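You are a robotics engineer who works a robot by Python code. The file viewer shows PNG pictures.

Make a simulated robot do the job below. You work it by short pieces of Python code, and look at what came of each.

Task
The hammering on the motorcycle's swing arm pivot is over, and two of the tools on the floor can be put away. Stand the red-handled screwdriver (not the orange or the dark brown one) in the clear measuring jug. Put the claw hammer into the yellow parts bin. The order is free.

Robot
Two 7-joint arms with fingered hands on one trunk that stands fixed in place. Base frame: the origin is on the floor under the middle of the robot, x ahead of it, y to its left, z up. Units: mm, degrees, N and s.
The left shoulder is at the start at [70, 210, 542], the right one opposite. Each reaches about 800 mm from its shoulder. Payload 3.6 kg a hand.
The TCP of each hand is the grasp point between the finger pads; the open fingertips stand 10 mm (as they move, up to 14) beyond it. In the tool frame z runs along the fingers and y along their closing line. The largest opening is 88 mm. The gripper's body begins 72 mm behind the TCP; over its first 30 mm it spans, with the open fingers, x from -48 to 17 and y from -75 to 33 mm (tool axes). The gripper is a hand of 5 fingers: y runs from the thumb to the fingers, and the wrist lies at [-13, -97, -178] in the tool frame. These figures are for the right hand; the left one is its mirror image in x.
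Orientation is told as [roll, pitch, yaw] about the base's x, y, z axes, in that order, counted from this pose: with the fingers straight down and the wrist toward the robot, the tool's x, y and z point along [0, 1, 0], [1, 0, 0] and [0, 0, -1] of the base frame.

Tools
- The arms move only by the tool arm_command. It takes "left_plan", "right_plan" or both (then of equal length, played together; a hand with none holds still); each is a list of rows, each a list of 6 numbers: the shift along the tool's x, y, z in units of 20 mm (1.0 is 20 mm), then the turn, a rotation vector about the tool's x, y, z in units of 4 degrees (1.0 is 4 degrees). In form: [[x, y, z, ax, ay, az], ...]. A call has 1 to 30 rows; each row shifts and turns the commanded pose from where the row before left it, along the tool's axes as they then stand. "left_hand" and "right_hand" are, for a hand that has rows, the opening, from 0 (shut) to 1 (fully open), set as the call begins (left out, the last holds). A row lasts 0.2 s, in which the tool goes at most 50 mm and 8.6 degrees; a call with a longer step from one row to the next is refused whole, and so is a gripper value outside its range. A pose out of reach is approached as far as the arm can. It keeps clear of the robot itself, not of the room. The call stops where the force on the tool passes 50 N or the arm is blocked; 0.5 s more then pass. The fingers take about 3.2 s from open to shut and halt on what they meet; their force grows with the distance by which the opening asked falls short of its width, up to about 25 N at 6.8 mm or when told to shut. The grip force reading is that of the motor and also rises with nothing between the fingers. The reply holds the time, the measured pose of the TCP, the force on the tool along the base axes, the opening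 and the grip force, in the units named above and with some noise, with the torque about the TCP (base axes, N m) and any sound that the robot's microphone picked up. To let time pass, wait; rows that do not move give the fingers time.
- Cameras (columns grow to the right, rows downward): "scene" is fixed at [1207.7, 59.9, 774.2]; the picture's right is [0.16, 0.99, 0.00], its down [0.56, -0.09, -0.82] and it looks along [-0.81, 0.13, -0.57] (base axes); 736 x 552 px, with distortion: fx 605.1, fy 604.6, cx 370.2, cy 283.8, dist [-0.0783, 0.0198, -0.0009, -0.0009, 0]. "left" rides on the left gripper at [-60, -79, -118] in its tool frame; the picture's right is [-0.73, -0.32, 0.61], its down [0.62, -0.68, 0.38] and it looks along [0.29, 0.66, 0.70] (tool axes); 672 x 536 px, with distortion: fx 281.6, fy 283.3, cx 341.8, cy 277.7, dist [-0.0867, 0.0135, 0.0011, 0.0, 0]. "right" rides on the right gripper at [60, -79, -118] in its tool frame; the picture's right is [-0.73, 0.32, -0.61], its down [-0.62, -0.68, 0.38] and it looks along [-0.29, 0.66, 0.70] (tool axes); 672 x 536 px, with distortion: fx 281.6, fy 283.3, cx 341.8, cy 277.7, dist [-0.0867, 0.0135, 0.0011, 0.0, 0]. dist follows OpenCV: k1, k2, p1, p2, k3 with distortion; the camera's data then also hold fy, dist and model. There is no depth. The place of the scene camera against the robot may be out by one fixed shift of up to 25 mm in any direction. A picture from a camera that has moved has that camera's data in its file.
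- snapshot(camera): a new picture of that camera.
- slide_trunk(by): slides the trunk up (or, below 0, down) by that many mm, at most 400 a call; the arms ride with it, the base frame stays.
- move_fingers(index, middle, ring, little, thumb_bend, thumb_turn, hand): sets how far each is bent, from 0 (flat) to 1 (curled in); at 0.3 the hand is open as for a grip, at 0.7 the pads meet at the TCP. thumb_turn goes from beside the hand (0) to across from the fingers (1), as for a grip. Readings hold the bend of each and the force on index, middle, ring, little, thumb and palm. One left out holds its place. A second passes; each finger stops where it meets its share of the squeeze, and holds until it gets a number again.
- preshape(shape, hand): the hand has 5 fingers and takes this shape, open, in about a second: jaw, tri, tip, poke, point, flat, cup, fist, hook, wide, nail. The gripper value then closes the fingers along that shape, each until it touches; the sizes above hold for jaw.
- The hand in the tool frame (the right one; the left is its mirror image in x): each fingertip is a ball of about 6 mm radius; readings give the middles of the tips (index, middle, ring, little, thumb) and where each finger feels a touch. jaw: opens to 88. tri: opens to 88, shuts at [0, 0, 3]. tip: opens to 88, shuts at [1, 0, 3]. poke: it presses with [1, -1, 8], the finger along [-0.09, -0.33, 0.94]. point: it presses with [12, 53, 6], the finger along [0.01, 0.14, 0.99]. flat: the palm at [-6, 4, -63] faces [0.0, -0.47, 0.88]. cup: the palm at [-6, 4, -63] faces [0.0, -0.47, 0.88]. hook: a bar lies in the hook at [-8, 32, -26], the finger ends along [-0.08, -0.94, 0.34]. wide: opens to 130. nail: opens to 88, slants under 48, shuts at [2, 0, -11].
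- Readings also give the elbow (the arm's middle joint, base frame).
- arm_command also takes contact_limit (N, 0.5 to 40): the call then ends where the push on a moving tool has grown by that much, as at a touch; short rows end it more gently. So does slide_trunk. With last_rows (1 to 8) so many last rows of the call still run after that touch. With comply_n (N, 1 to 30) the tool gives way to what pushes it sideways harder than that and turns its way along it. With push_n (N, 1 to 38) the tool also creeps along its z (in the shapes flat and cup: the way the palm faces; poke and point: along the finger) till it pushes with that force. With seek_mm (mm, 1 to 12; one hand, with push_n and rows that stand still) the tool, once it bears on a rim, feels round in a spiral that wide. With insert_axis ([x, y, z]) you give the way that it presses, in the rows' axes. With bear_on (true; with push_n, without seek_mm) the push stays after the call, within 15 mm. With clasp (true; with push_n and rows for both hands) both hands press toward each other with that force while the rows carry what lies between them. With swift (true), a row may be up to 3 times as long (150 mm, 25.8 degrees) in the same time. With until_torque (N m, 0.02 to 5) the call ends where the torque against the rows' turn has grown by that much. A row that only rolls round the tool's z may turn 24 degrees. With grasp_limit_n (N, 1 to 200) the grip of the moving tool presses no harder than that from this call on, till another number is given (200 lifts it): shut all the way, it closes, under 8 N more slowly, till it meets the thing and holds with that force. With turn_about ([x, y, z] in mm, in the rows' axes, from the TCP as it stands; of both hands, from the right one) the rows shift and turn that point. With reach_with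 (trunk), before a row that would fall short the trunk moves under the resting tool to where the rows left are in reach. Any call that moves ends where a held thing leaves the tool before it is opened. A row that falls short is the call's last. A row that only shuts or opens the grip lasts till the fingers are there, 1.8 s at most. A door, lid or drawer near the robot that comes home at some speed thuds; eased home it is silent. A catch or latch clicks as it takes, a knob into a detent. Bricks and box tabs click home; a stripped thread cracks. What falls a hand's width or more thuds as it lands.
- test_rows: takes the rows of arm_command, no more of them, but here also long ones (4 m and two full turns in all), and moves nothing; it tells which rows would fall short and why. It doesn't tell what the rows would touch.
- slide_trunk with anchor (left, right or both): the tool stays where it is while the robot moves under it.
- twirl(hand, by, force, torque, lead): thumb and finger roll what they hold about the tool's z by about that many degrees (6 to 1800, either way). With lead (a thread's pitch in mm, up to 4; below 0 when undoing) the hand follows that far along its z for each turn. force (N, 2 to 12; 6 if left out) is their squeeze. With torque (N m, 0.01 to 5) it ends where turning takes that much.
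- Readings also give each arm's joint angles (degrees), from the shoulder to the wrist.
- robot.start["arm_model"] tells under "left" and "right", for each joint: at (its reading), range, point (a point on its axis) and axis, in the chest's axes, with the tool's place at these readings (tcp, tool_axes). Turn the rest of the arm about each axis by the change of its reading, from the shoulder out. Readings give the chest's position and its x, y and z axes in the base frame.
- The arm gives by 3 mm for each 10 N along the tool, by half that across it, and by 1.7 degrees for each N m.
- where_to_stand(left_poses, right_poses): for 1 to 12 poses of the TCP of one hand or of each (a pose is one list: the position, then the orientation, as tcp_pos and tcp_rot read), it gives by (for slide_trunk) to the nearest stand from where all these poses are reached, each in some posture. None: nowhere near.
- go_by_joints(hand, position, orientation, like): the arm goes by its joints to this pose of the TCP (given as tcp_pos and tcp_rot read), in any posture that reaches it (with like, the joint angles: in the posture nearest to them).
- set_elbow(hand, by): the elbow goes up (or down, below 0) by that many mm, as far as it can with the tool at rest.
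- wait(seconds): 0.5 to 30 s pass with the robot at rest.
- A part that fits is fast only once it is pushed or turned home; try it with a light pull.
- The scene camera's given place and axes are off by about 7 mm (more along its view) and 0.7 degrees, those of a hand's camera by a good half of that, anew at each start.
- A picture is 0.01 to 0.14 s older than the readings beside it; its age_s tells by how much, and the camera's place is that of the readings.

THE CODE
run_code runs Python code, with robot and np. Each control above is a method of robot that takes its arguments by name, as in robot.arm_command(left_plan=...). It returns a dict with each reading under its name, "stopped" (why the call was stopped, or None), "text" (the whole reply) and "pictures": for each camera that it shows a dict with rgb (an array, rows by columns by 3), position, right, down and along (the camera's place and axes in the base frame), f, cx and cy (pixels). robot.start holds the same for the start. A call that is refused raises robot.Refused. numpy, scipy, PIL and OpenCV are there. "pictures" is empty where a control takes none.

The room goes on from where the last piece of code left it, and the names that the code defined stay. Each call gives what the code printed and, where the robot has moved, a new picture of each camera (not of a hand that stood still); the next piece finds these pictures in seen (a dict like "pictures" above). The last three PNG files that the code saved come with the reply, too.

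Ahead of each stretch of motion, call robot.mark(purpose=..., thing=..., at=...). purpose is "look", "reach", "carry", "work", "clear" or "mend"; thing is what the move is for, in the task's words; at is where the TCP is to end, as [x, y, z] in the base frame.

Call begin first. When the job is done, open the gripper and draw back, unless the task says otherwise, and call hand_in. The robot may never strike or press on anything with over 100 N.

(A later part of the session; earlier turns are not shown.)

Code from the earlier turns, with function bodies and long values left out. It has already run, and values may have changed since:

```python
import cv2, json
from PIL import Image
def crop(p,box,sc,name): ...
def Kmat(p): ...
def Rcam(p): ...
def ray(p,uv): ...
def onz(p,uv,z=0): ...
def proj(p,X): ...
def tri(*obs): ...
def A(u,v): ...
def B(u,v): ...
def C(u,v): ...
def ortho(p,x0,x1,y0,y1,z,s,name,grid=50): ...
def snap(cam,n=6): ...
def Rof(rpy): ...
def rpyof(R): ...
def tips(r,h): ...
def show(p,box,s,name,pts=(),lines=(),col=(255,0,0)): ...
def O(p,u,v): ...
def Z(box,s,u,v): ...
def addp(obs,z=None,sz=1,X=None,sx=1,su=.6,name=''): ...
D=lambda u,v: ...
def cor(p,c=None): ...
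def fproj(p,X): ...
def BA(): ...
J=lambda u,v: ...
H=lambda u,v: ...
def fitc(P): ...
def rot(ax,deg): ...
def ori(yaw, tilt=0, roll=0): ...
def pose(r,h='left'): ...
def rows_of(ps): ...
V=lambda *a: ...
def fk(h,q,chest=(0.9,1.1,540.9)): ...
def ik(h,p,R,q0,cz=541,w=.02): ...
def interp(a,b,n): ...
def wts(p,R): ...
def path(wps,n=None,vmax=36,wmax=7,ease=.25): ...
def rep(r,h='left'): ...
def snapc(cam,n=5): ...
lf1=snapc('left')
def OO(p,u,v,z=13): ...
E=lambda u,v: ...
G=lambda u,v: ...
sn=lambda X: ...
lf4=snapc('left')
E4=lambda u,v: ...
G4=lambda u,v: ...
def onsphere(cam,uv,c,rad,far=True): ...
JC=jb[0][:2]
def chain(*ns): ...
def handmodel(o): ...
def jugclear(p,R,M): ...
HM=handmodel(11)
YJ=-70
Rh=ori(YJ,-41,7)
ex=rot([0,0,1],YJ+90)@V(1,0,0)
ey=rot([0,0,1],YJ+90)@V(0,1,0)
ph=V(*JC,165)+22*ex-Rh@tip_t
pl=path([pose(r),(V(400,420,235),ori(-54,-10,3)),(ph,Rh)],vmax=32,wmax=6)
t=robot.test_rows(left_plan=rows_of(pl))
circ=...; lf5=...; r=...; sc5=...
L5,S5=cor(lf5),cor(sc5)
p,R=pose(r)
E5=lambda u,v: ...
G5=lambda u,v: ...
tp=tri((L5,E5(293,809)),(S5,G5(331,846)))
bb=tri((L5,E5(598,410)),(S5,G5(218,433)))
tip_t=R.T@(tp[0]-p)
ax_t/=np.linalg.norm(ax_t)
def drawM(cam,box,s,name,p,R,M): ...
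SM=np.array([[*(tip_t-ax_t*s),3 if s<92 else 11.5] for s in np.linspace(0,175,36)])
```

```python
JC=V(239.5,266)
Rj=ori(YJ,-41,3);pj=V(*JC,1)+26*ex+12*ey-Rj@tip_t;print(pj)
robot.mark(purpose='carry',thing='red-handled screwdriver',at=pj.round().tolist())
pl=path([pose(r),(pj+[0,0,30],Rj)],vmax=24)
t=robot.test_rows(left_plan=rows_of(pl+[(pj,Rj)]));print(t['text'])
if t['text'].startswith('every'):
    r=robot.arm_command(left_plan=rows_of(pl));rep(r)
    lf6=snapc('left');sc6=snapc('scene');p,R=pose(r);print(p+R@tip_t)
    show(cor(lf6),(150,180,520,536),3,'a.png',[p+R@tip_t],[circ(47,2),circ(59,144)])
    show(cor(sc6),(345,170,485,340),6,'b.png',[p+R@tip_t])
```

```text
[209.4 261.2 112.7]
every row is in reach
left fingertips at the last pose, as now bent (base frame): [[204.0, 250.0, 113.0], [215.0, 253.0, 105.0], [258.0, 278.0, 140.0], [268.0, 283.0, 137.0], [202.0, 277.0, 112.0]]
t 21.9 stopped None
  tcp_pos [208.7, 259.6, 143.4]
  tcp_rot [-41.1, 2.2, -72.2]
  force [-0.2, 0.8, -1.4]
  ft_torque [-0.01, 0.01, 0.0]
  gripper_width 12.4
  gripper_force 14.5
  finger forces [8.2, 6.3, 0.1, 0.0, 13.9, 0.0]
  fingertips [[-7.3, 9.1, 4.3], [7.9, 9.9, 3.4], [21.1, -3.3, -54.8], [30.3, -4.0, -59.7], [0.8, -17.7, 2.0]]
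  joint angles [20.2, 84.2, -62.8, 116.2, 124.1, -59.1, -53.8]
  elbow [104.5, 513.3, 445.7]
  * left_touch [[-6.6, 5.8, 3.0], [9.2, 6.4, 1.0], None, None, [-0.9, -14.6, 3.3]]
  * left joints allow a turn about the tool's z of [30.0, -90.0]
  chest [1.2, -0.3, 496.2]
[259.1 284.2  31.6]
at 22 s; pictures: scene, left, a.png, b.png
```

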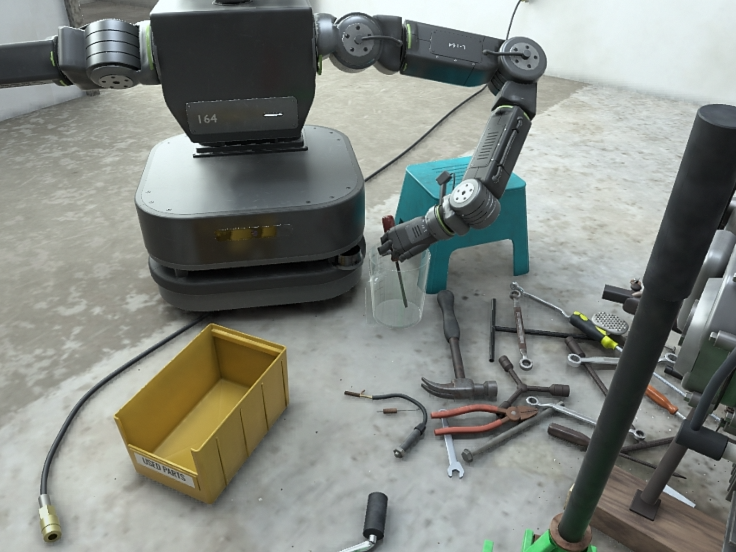

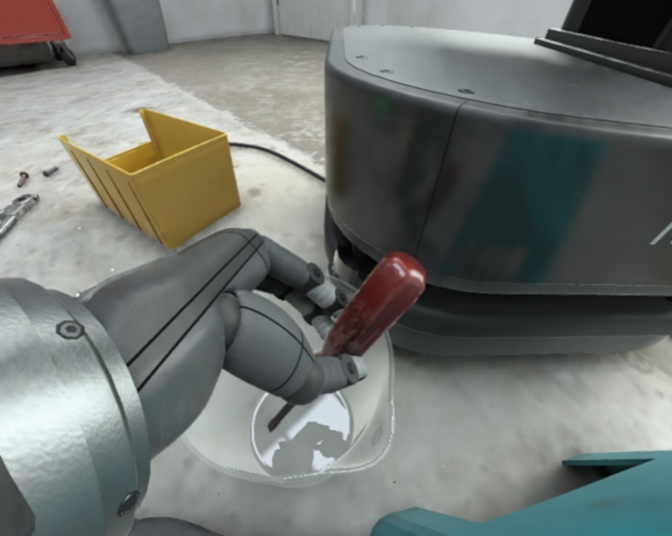

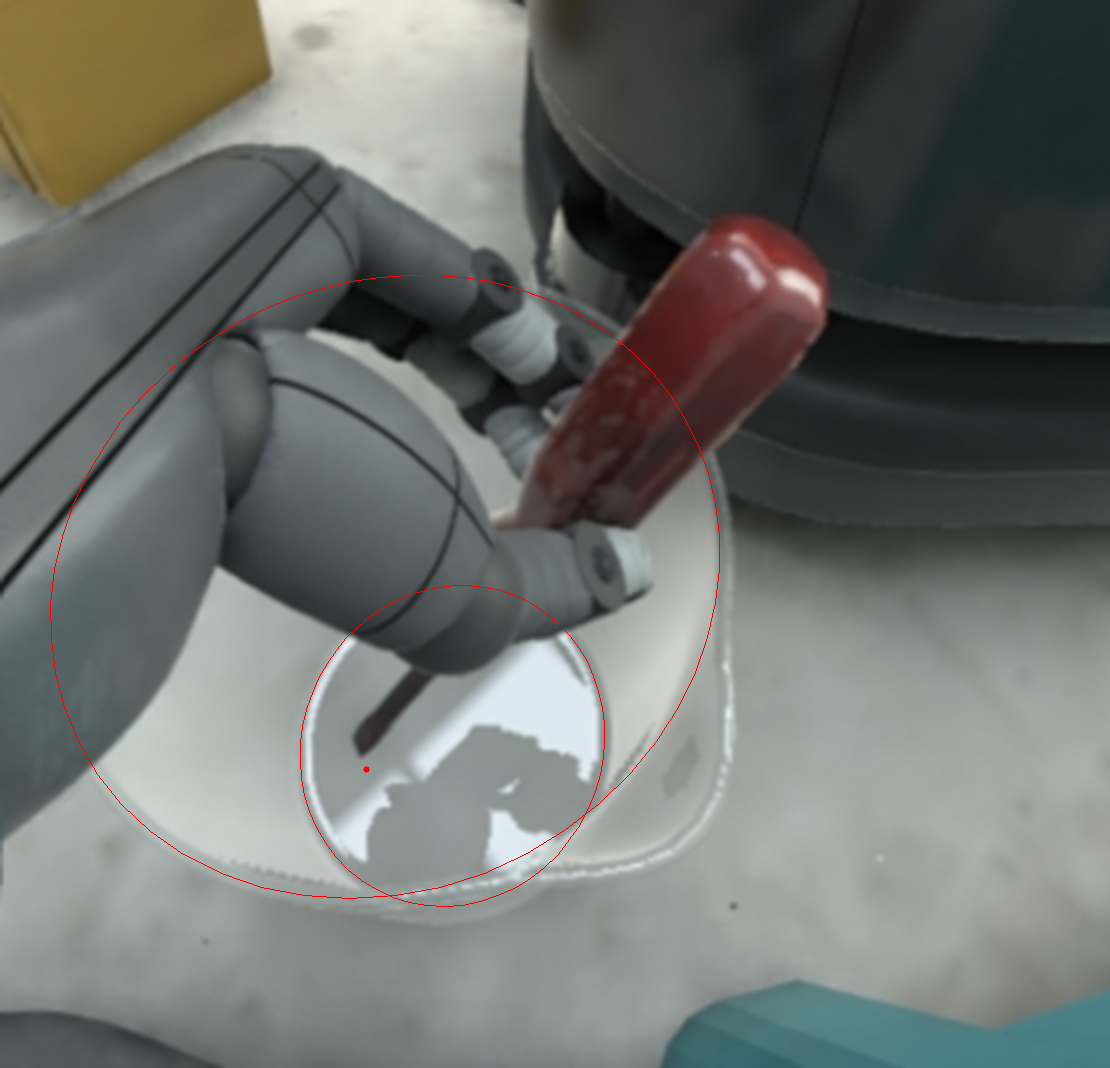

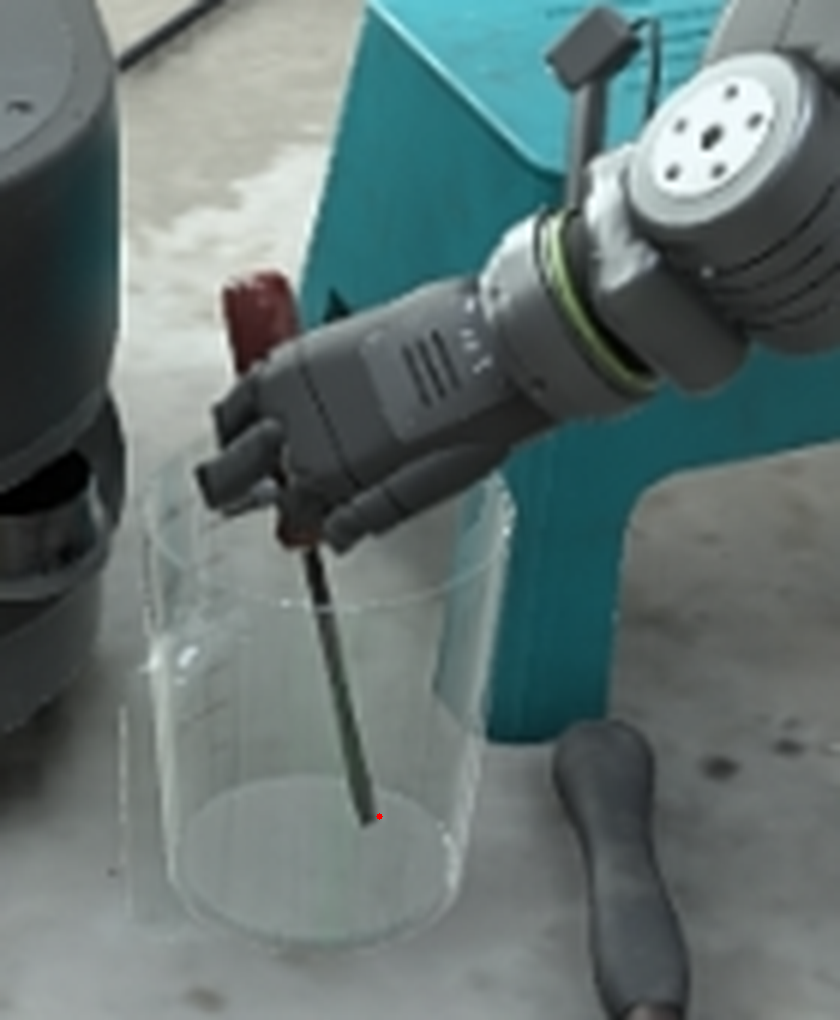

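```python
p,R=pose(r);pj=V(210,265,115)
pl=path([(p,R),(V(210,264,131),R),(pj,R)],n=9,ease=.1)
r=robot.arm_command(left_plan=rows_of(pl),contact_limit=2);rep(r)
lf6=snapc('left');sc6=snapc('scene');p,R=pose(r);print(p+R@tip_t)
show(cor(lf6),(150,180,520,536),3,'a.png',[p+R@tip_t],[circ(47,2),circ(59,144)])
show(cor(sc6),(345,170,485,340),6,'b.png',[p+R@tip_t]);
```

```text
t 24.4 stopped stopped in row 9 (left hand): the force on the tool changed by as much as was asked; the commanded pose now lies on the row's line, as far along as the tool got
  tcp_pos [211.4, 265.6, 118.0]
  tcp_rot [-41.0, 2.2, -72.3]
  force [-0.8, 0.5, -1.1]
  ft_torque [0.03, 0.03, 0.0]
  gripper_width 12.4
  gripper_force 14.7
  finger forces [8.3, 6.2, 0.0, 0.0, 14.1, 1.1]
  fingertips [[-7.3, 9.1, 4.3], [7.9, 9.9, 3.4], [21.1, -3.3, -54.8], [30.3, -4.0, -59.7], [0.8, -17.7, 2.0]]
  joint angles [24.2, 81.4, -69.1, 111.4, 124.1, -58.6, -57.0]
  elbow [108.3, 511.5, 433.3]
  * left_touch [[-7.4, 6.5, 3.1], [7.7, 5.6, 1.8], None, None, [-1.0, -14.5, 2.8]]
  * left joints allow a turn about the tool's z of [30.0, -100.0]
  * stopped in row 9 (left hand) the force on the tool changed by as much as was asked; the commanded pose now lies on the row's line, as far along as the tool got
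  chest [0.2, -0.4, 496.6]
[262.1 290.2   6.3]
at 24 s; pictures: scene, left, a.png, b.png
```

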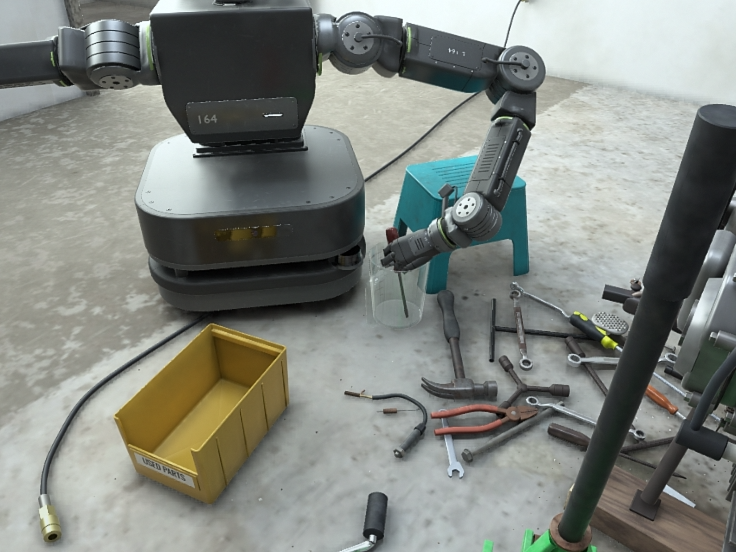

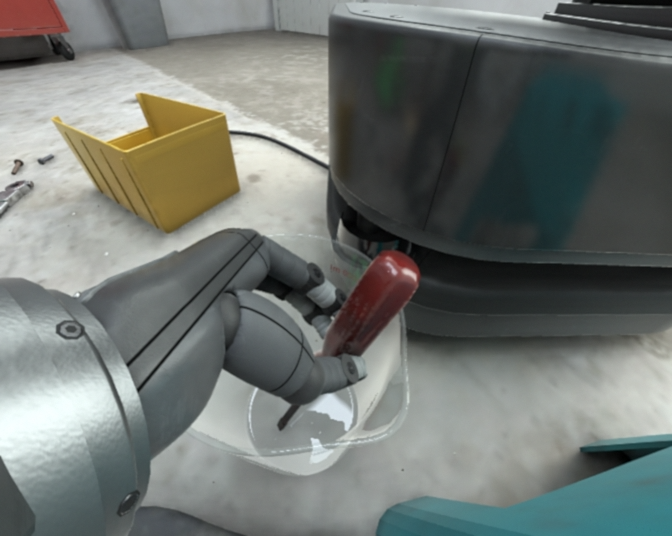

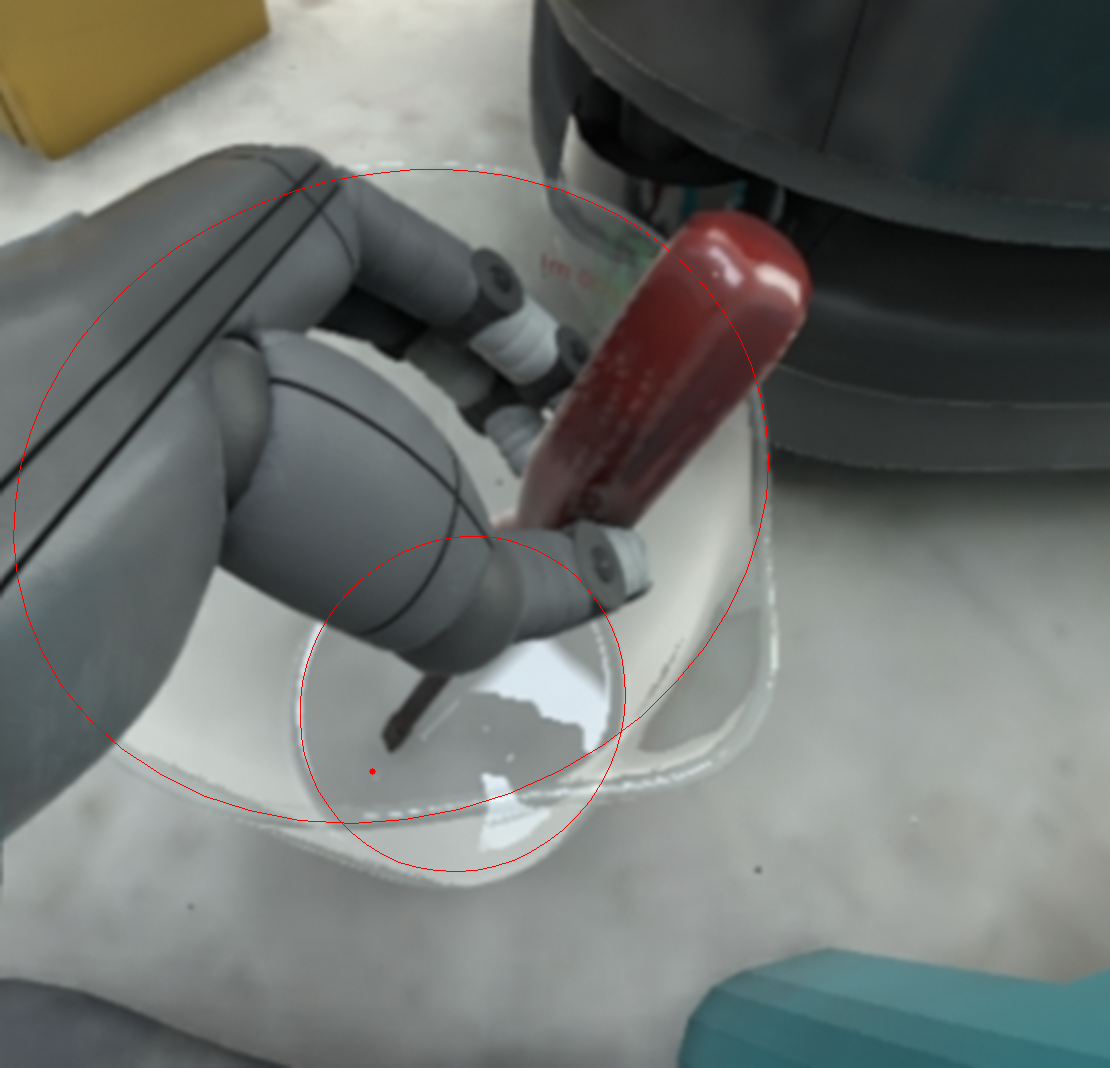

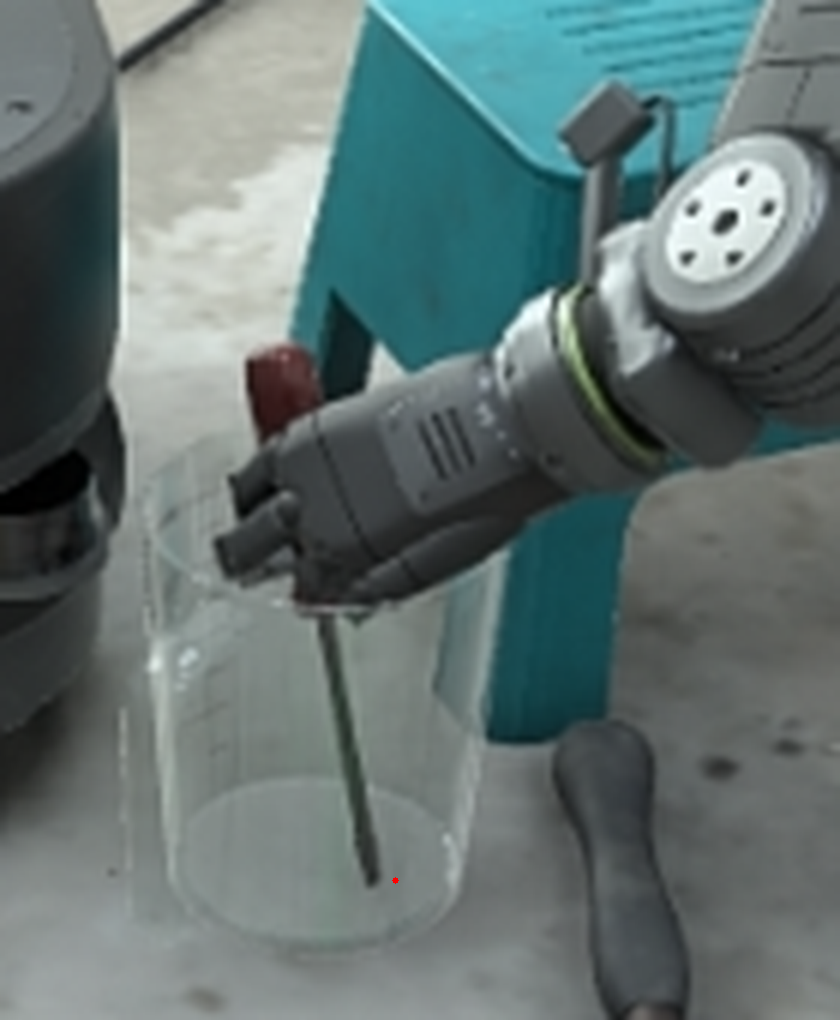

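```python
p,R=pose(r);pe=p+V(0,0,75)+ex*32
robot.mark(purpose='clear',thing='red-handled screwdriver',at=pe.round().tolist())
r=robot.arm_command(left_plan=rows_of([(p+V(0,0,z),R) for z in (0,0,.5,1,2,3)]),left_hand=.38);rep(r)
if max(r['left_finger forces'])<1.5 and r['stopped'] is None:
    pl=path([pose(r),(p+V(0,0,30)+ex*13,R),(pe,R)],vmax=14)
    r=robot.arm_command(left_plan=rows_of(pl));rep(r)
lf7=snapc('left');sc7=snapc('scene')
show(cor(lf7),(150,180,520,536),3,'a.png',[],[circ(47,2),circ(59,144)])
show(cor(sc7),(345,170,485,340),6,'b.png');
```

```text
t 26.8 stopped None
  tcp_pos [210.6, 266.7, 121.5]
  tcp_rot [-41.0, 2.2, -72.3]
  force [0.7, 0.3, -0.1]
  ft_torque [-0.03, -0.03, 0.01]
  gripper_width 33.7
  gripper_force 0.0
  finger forces [0.1, 0.1, 0.0, 0.0, 0.1, 0.0]
  fingertips [[-7.1, 23.2, 4.0], [7.7, 22.0, 3.8], [20.5, -6.3, -46.3], [31.2, -6.6, -52.1], [-0.2, -24.1, 1.8]]
  joint angles [24.2, 81.8, -68.9, 111.9, 124.3, -58.7, -56.8]
  elbow [110.1, 508.9, 438.5]
  * left joints allow a turn about the tool's z of [30.0, -100.0]
  chest [0.1, -0.4, 496.6]
t 28.8 stopped None
  tcp_pos [241.2, 275.8, 194.4]
  tcp_rot [-40.9, 2.2, -72.1]
  force [1.1, 0.0, -0.2]
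  ft_torque [0.01, 0.0, 0.02]
  gripper_width 33.7
  gripper_force 0.0
  finger forces [0.0, 0.0, 0.1, 0.0, 0.0, 0.1]
  fingertips [[-7.1, 23.2, 4.0], [7.7, 22.0, 3.8], [20.5, -6.3, -46.3], [31.2, -6.6, -52.1], [-0.2, -24.1, 1.8]]
  joint angles [30.1, 86.6, -62.6, 115.5, 128.6, -67.2, -50.5]
  elbow [107.1, 514.7, 464.8]
  * left joints allow a turn about the tool's z of [20.0, -90.0]
  chest [0.2, -0.4, 496.6]
at 29 s; pictures: scene, left, a.png, b.png
```

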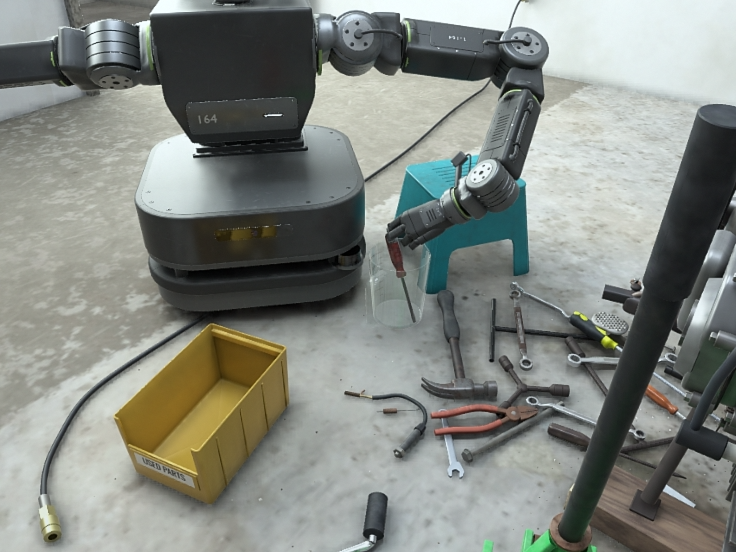

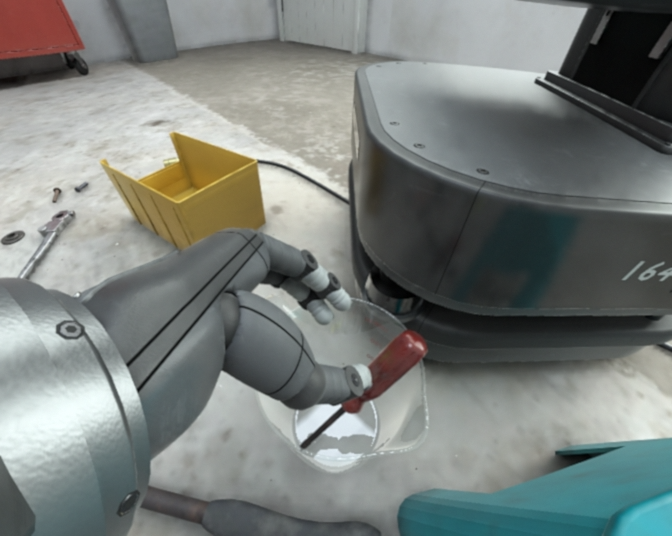

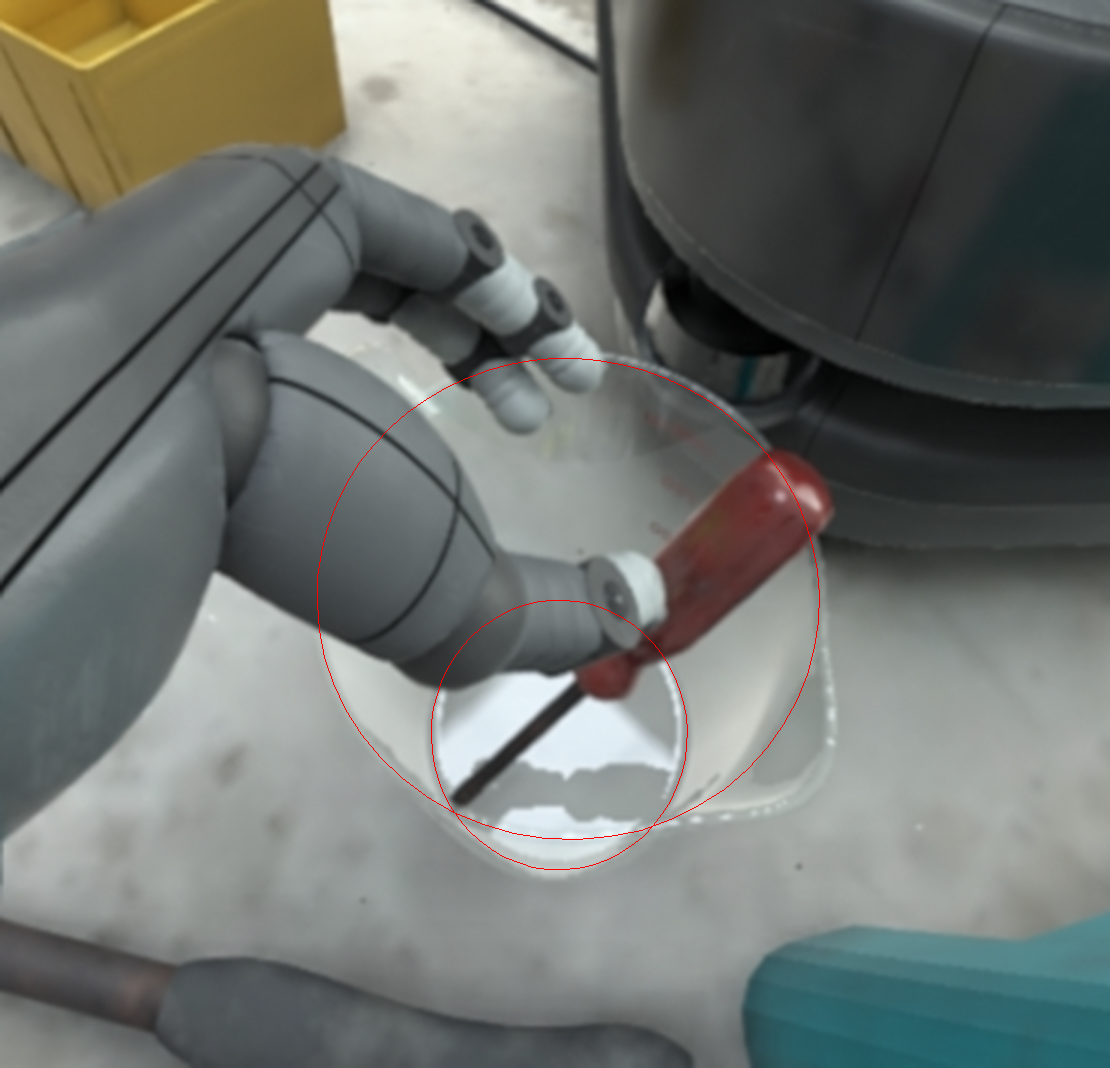

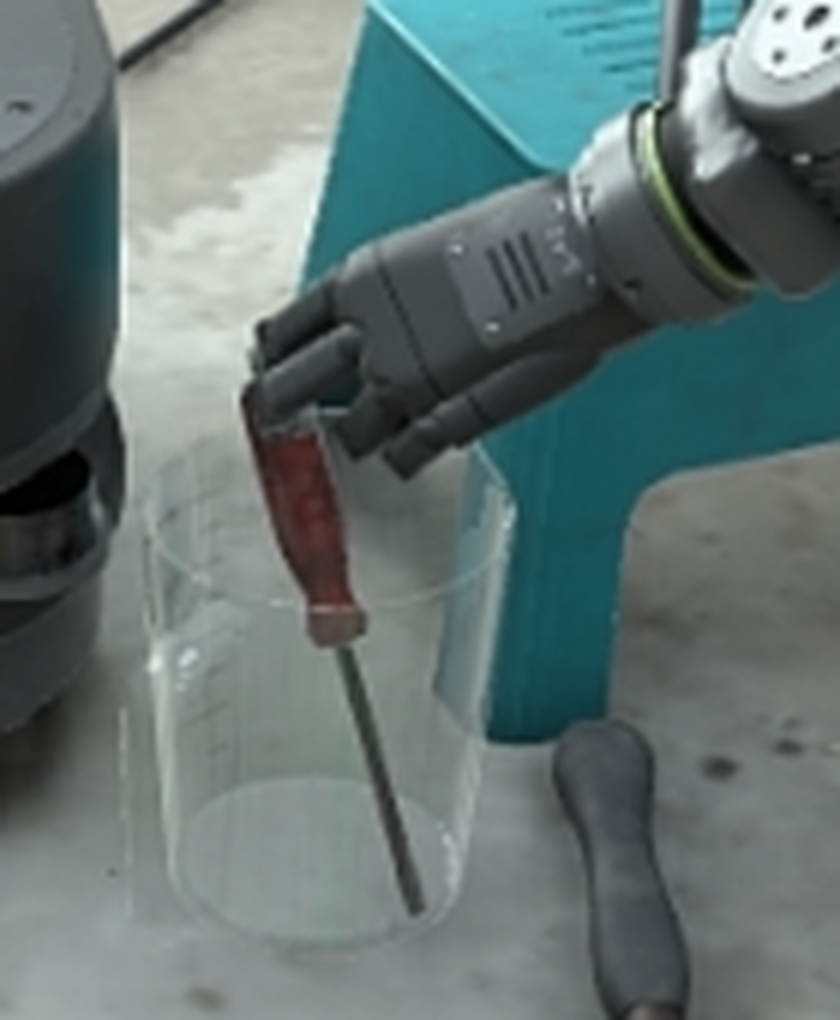

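```python
ortho(cor(lf1),180,530,230,430,14,3,'a.png',grid=20)
BL,BR,FR,FL=V(456.5,38,125),V(376.6,-83,125),V(568.7,-208.2,125),V(648.5,-88,125)
dn=V(0,0,-125)
binl=[[BL,BR,FR,FL,BL],[BL+dn,BR+dn,FR+dn,FL+dn,BL+dn]]
a=show(cor(lf7),(90,120,280,260),5,None,[],binl);b=show(cor(lf5),(70,150,260,290),5,None,[],binl)
Image.fromarray(np.vstack([a,b])).save('b.png')
ortho(cor(lf4),380,530,230,430,14,5,'c.png',grid=20)
for zh in (160,190):
  for rl in (0,12,20):
    W=[(V(400,335,120),ori(-99)),(V(422,341,14),ori(-99)),(V(440,340,120),ori(-99)),(V(490,300,200),ori(-75)),(V(500,140,210),ori(-10,-10,5)),(V(492,0,200),ori(40,-18,rl)),(V(490,-73,zh),ori(56.6,-18,rl)),(V(490,-73,100),ori(56.6,-18,rl)),(V(490,-73,40),ori(56.6,-18,rl))]
    t=robot.test_rows(left_plan=rows_of([pose(r)]+W));print(zh,rl,t['text'].split('\n')[0])
```

```text
160 0 every row is in reach
160 12 every row is in reach
160 20 every row is in reach
190 0 every row is in reach
190 12 every row is in reach
190 20 every row is in reach
at 29 s; pictures: scene, a.png, b.png, c.png
```

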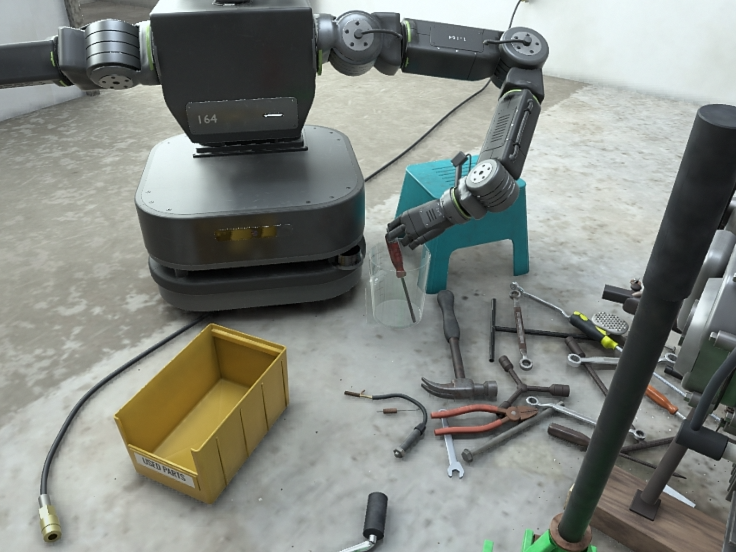

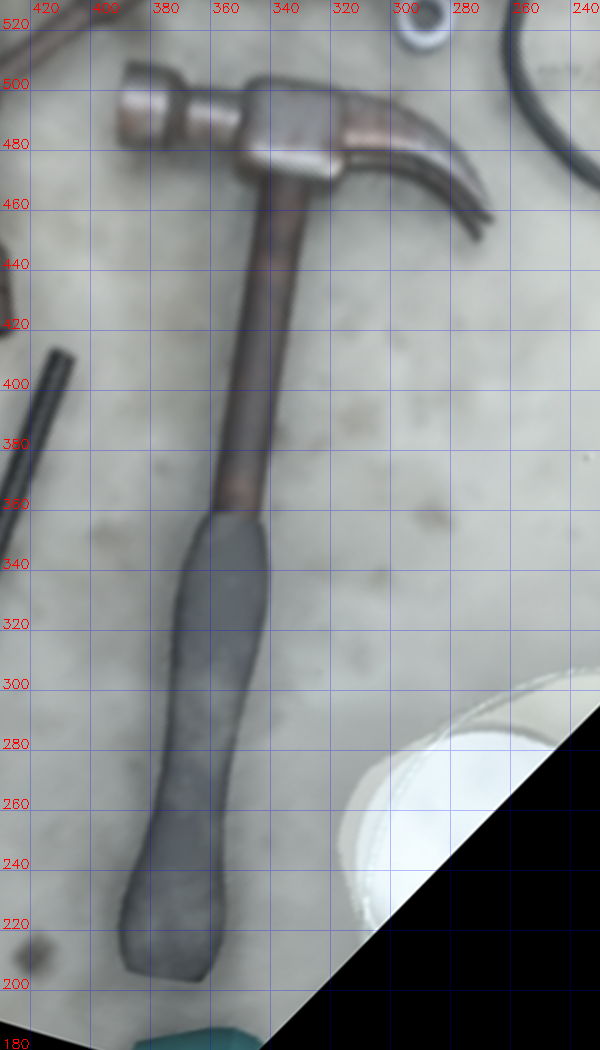

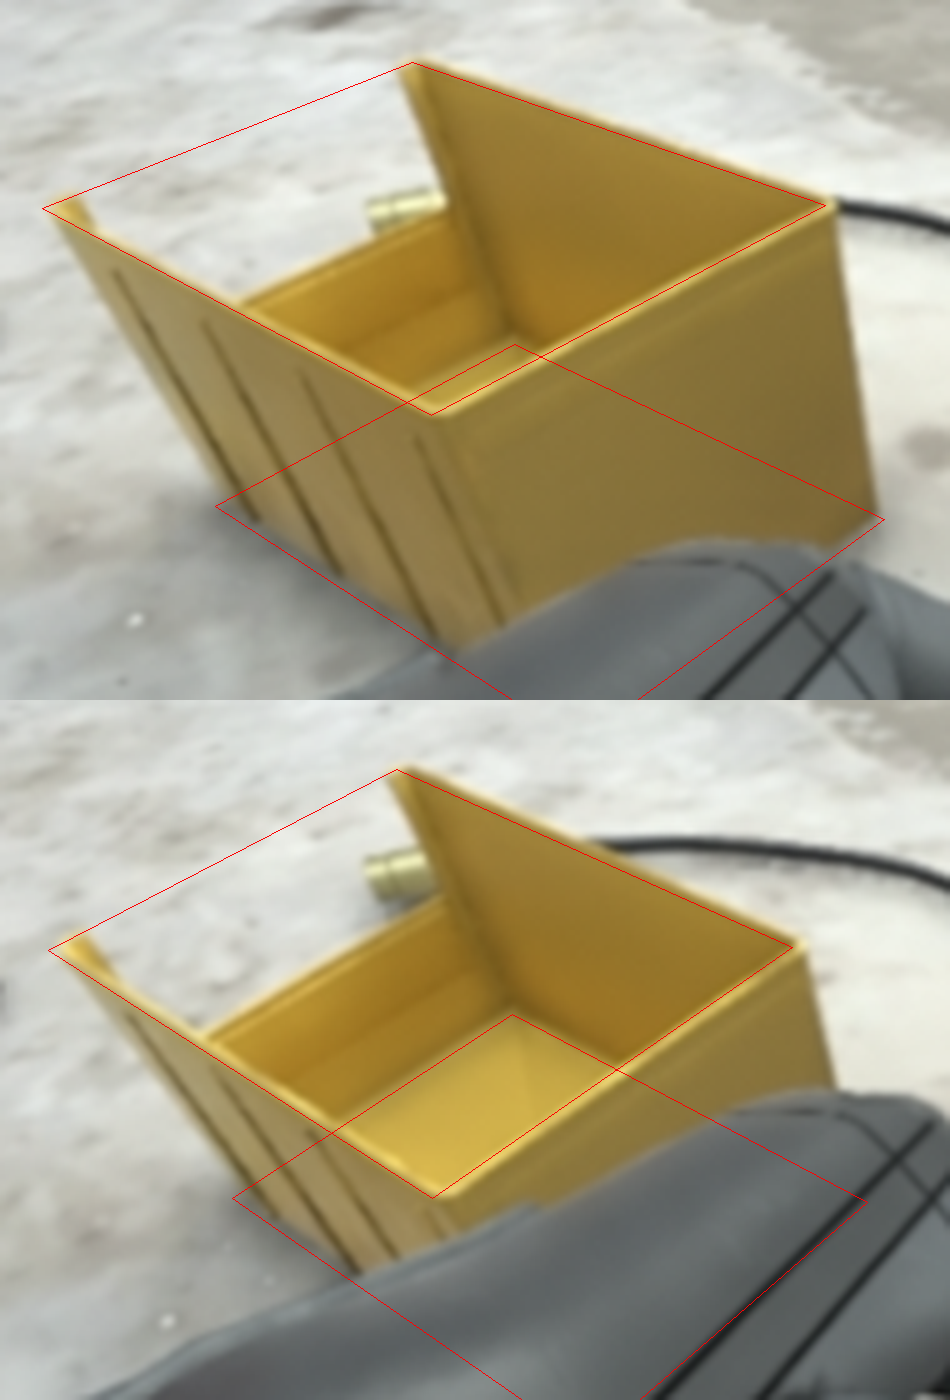

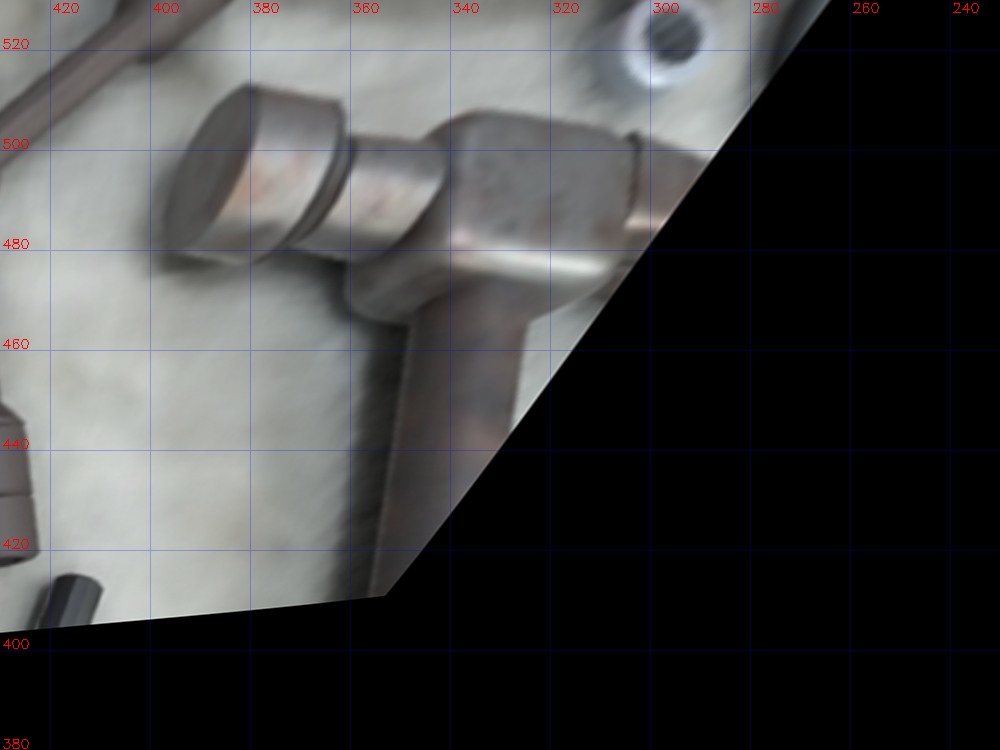

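```python
hd=V(np.cos(np.radians(-8.3)),np.sin(np.radians(-8.3)),0);hn=V(hd[1],-hd[0],0);HC=V(486,333,14)
pg=HC-70*hd;Rg=ori(-98.3)
robot.mark(purpose='reach',thing='claw hammer',at=[417,343,11])
pl=path([pose(r),(V(345,315,180),ori(-87,-18,1)),(pg+V(0,0,58),Rg)],vmax=30,wmax=6)
print([round(float(jugclear(p,R,HM).min())) for p,R in pl])
t=robot.test_rows(left_plan=rows_of(pl));print(t['text'])
if t['text'].startswith('every'):
    r=robot.arm_command(left_plan=rows_of(pl),left_hand=.8)
    r=robot.preshape(shape='jaw',hand='left');rep(r)
    lf8=snapc('left');sc8=snapc('scene')
    ortho(cor(lf8),300,530,230,430,14,4,'a.png',grid=20)
    show(cor(sc8),(400,200,580,410),5,'b.png',tips(r,'left'))
```

```text
[38, 39, 41, 38, 33, 37, 43, 54, 64, 74, 84, 93, 98, 100]
every row is in reach
left fingertips at the last pose, as now bent (base frame): [[406.0, 321.0, 65.0], [421.0, 320.0, 66.0], [438.0, 346.0, 116.0], [448.0, 346.0, 121.0], [420.0, 367.0, 67.0]]
t 32.9 stopped None
  tcp_pos [415.9, 342.0, 70.0]
  tcp_rot [-0.1, -0.1, -98.5]
  force [0.2, 0.1, -0.3]
  ft_torque [-0.02, -0.01, -0.02]
  gripper_width 86.4
  gripper_force 0.0
  finger forces [0.1, 0.0, 0.1, 0.0, 0.0, 0.0]
  fingertips [[-5.1, 49.4, 1.5], [8.9, 50.5, 3.5], [22.9, 41.1, 2.5], [36.1, 38.8, -12.0], [-0.2, -50.4, 2.0]]
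  joint angles [34.8, 61.7, -57.6, 77.9, 109.9, -69.7, -100.6]
  elbow [177.2, 470.7, 366.9]
  chest [0.4, -0.5, 496.7]
at 33 s; pictures: scene, left, a.png, b.png
```

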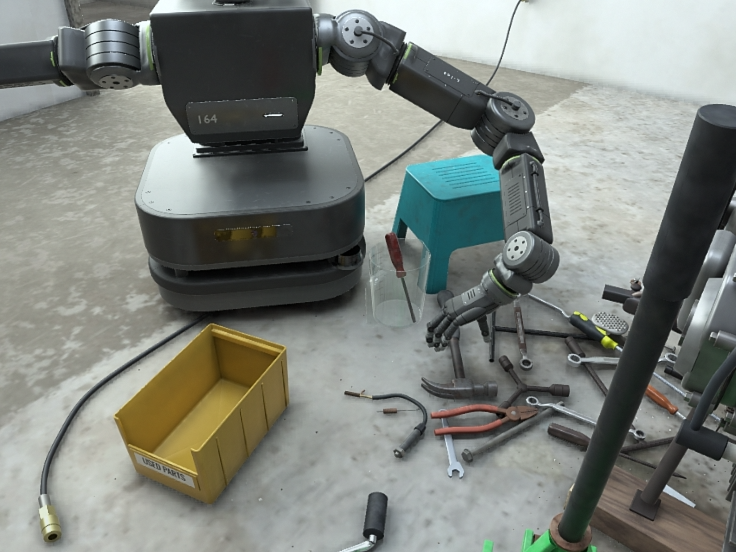

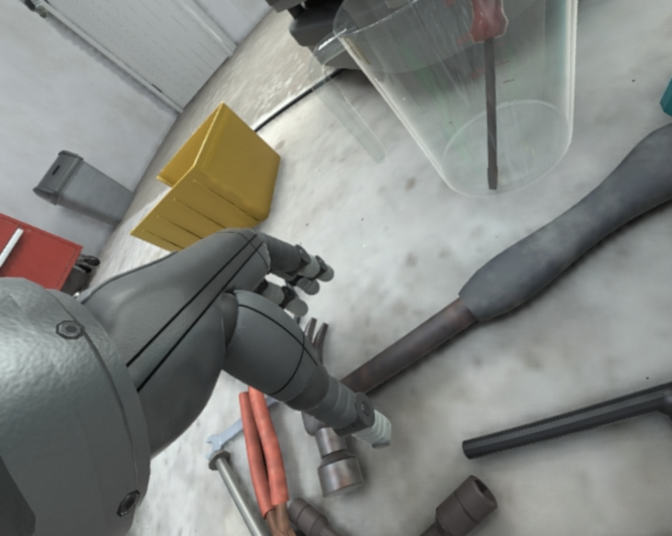

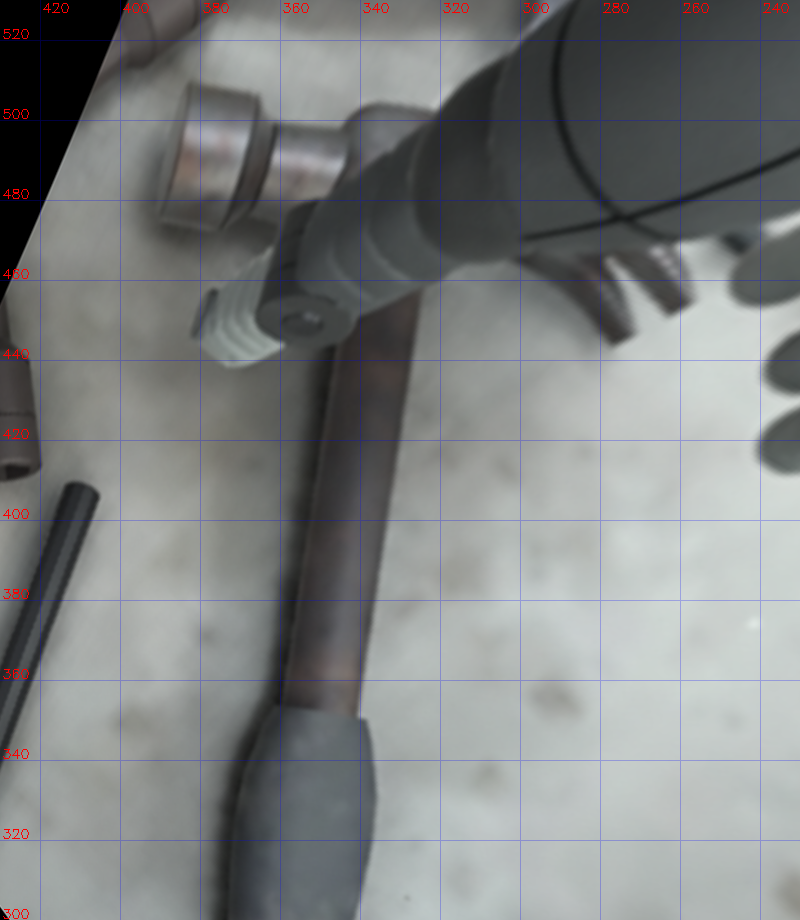

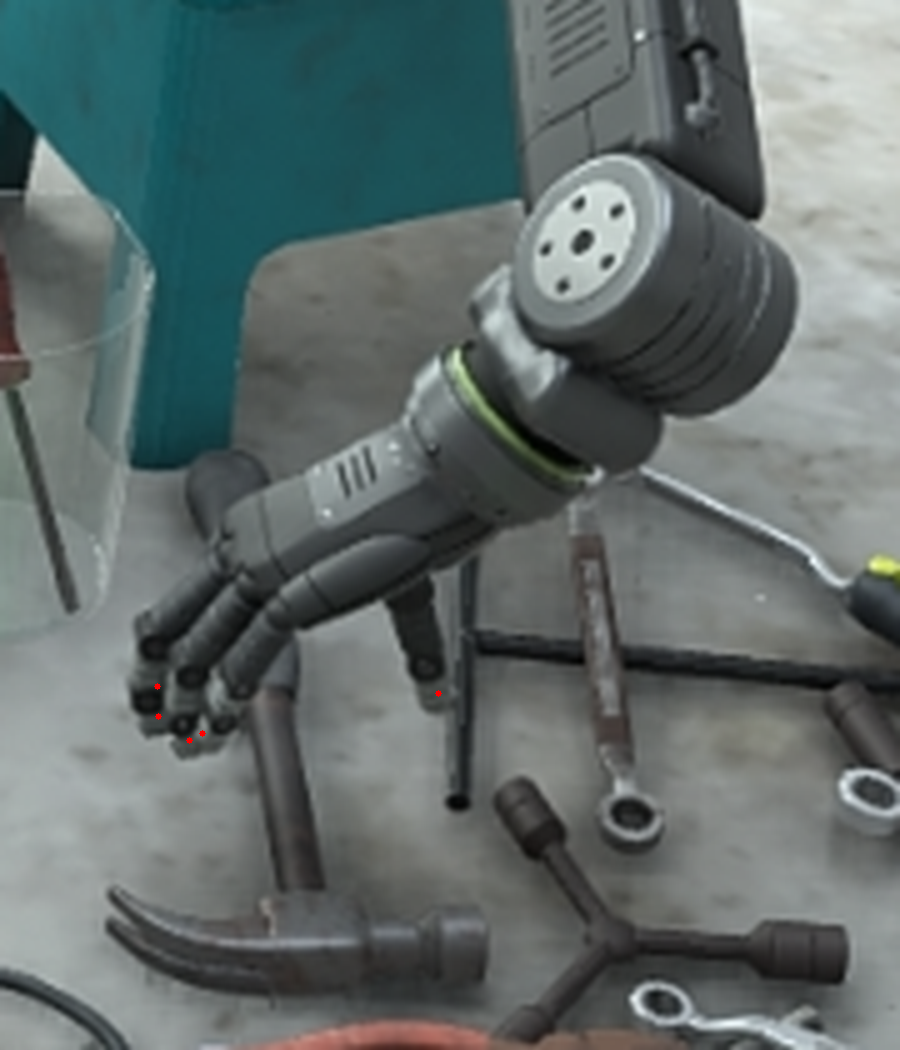

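```python
pg=V(415.5,342,10.8)
pl=path([pose(r),(pg,Rg)],n=12,ease=.15)
r=robot.arm_command(left_plan=rows_of(pl),left_hand=.36,contact_limit=4,grasp_limit_n=200);rep(r)
p,R=pose(r)
if p[2]<14:
    r=robot.arm_command(left_plan=[[0]*6]*3,left_hand=0);rep(r)
print(tips(r,'left'))
lf9=snapc('left');sc9=snapc('scene')
crop(lf9,(240,200,520,536),3,'a.png');crop(sc9,(400,290,520,410),8,'b.png')
```

```text
t 36.7 stopped None
  tcp_pos [417.1, 342.2, 11.5]
  tcp_rot [-0.1, -0.2, -98.5]
  force [-0.9, -0.3, 3.5]
  ft_torque [-0.02, 0.04, 0.01]
  gripper_width 32.5
  gripper_force 0.0
  finger forces [2.5, 0.3, 0.0, 0.1, 0.6, 0.0]
  fingertips [[-5.5, 21.3, 2.7], [9.2, 21.8, 3.4], [22.8, 22.3, 1.7], [36.2, 23.9, -10.6], [-0.5, -23.6, 2.1]]
  joint angles [32.4, 53.9, -57.8, 65.2, 108.6, -68.4, -108.7]
  elbow [191.0, 443.9, 336.5]
  * left_touch [[-8.0, 22.5, 10.1], [6.3, 21.5, 9.8], None, None, [-2.9, -26.1, 9.5]]
  * left joints allow a turn about the tool's z of [100.0, -50.0]
  chest [0.2, -0.6, 496.8]
t 39.4 stopped None
  tcp_pos [414.1, 344.4, 8.9]
  tcp_rot [-0.3, -0.2, -98.3]
  force [-3.5, 1.9, -0.5]
  ft_torque [-0.04, 0.07, -0.12]
  gripper_width 3.7
  gripper_force 25.0
  finger forces [20.3, 0.0, 0.0, 5.0, 21.3, 0.0]
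  fingertips [[-4.8, 3.8, 1.3], [8.7, -0.8, 0.3], [22.2, 4.9, -1.4], [36.2, 7.8, -10.5], [-0.5, -2.6, 0.0]]
  joint angles [32.2, 54.0, -57.8, 65.2, 108.6, -68.3, -108.7]
  elbow [189.1, 441.8, 335.5]
  * left_mean force [-0.78, -1.2, 2.97]
  * left_touch [[-5.2, 1.5, 4.4], None, None, [34.8, 4.2, -11.3], [-0.8, -2.2, -7.1]]
  * right_mean force [-0.12, 0.01, 0.11]
  * left joints allow a turn about the tool's z of [100.0, -50.0]
  chest [0.4, -0.5, 496.7]
[[408.8 341.3   7.6]
 [422.8 343.9   8.6]
 [435.4 336.4  10.2]
 [448.9 331.5  19.2]
 [414.  347.    8.9]]
at 39 s; pictures: scene, left, a.png, b.png
```

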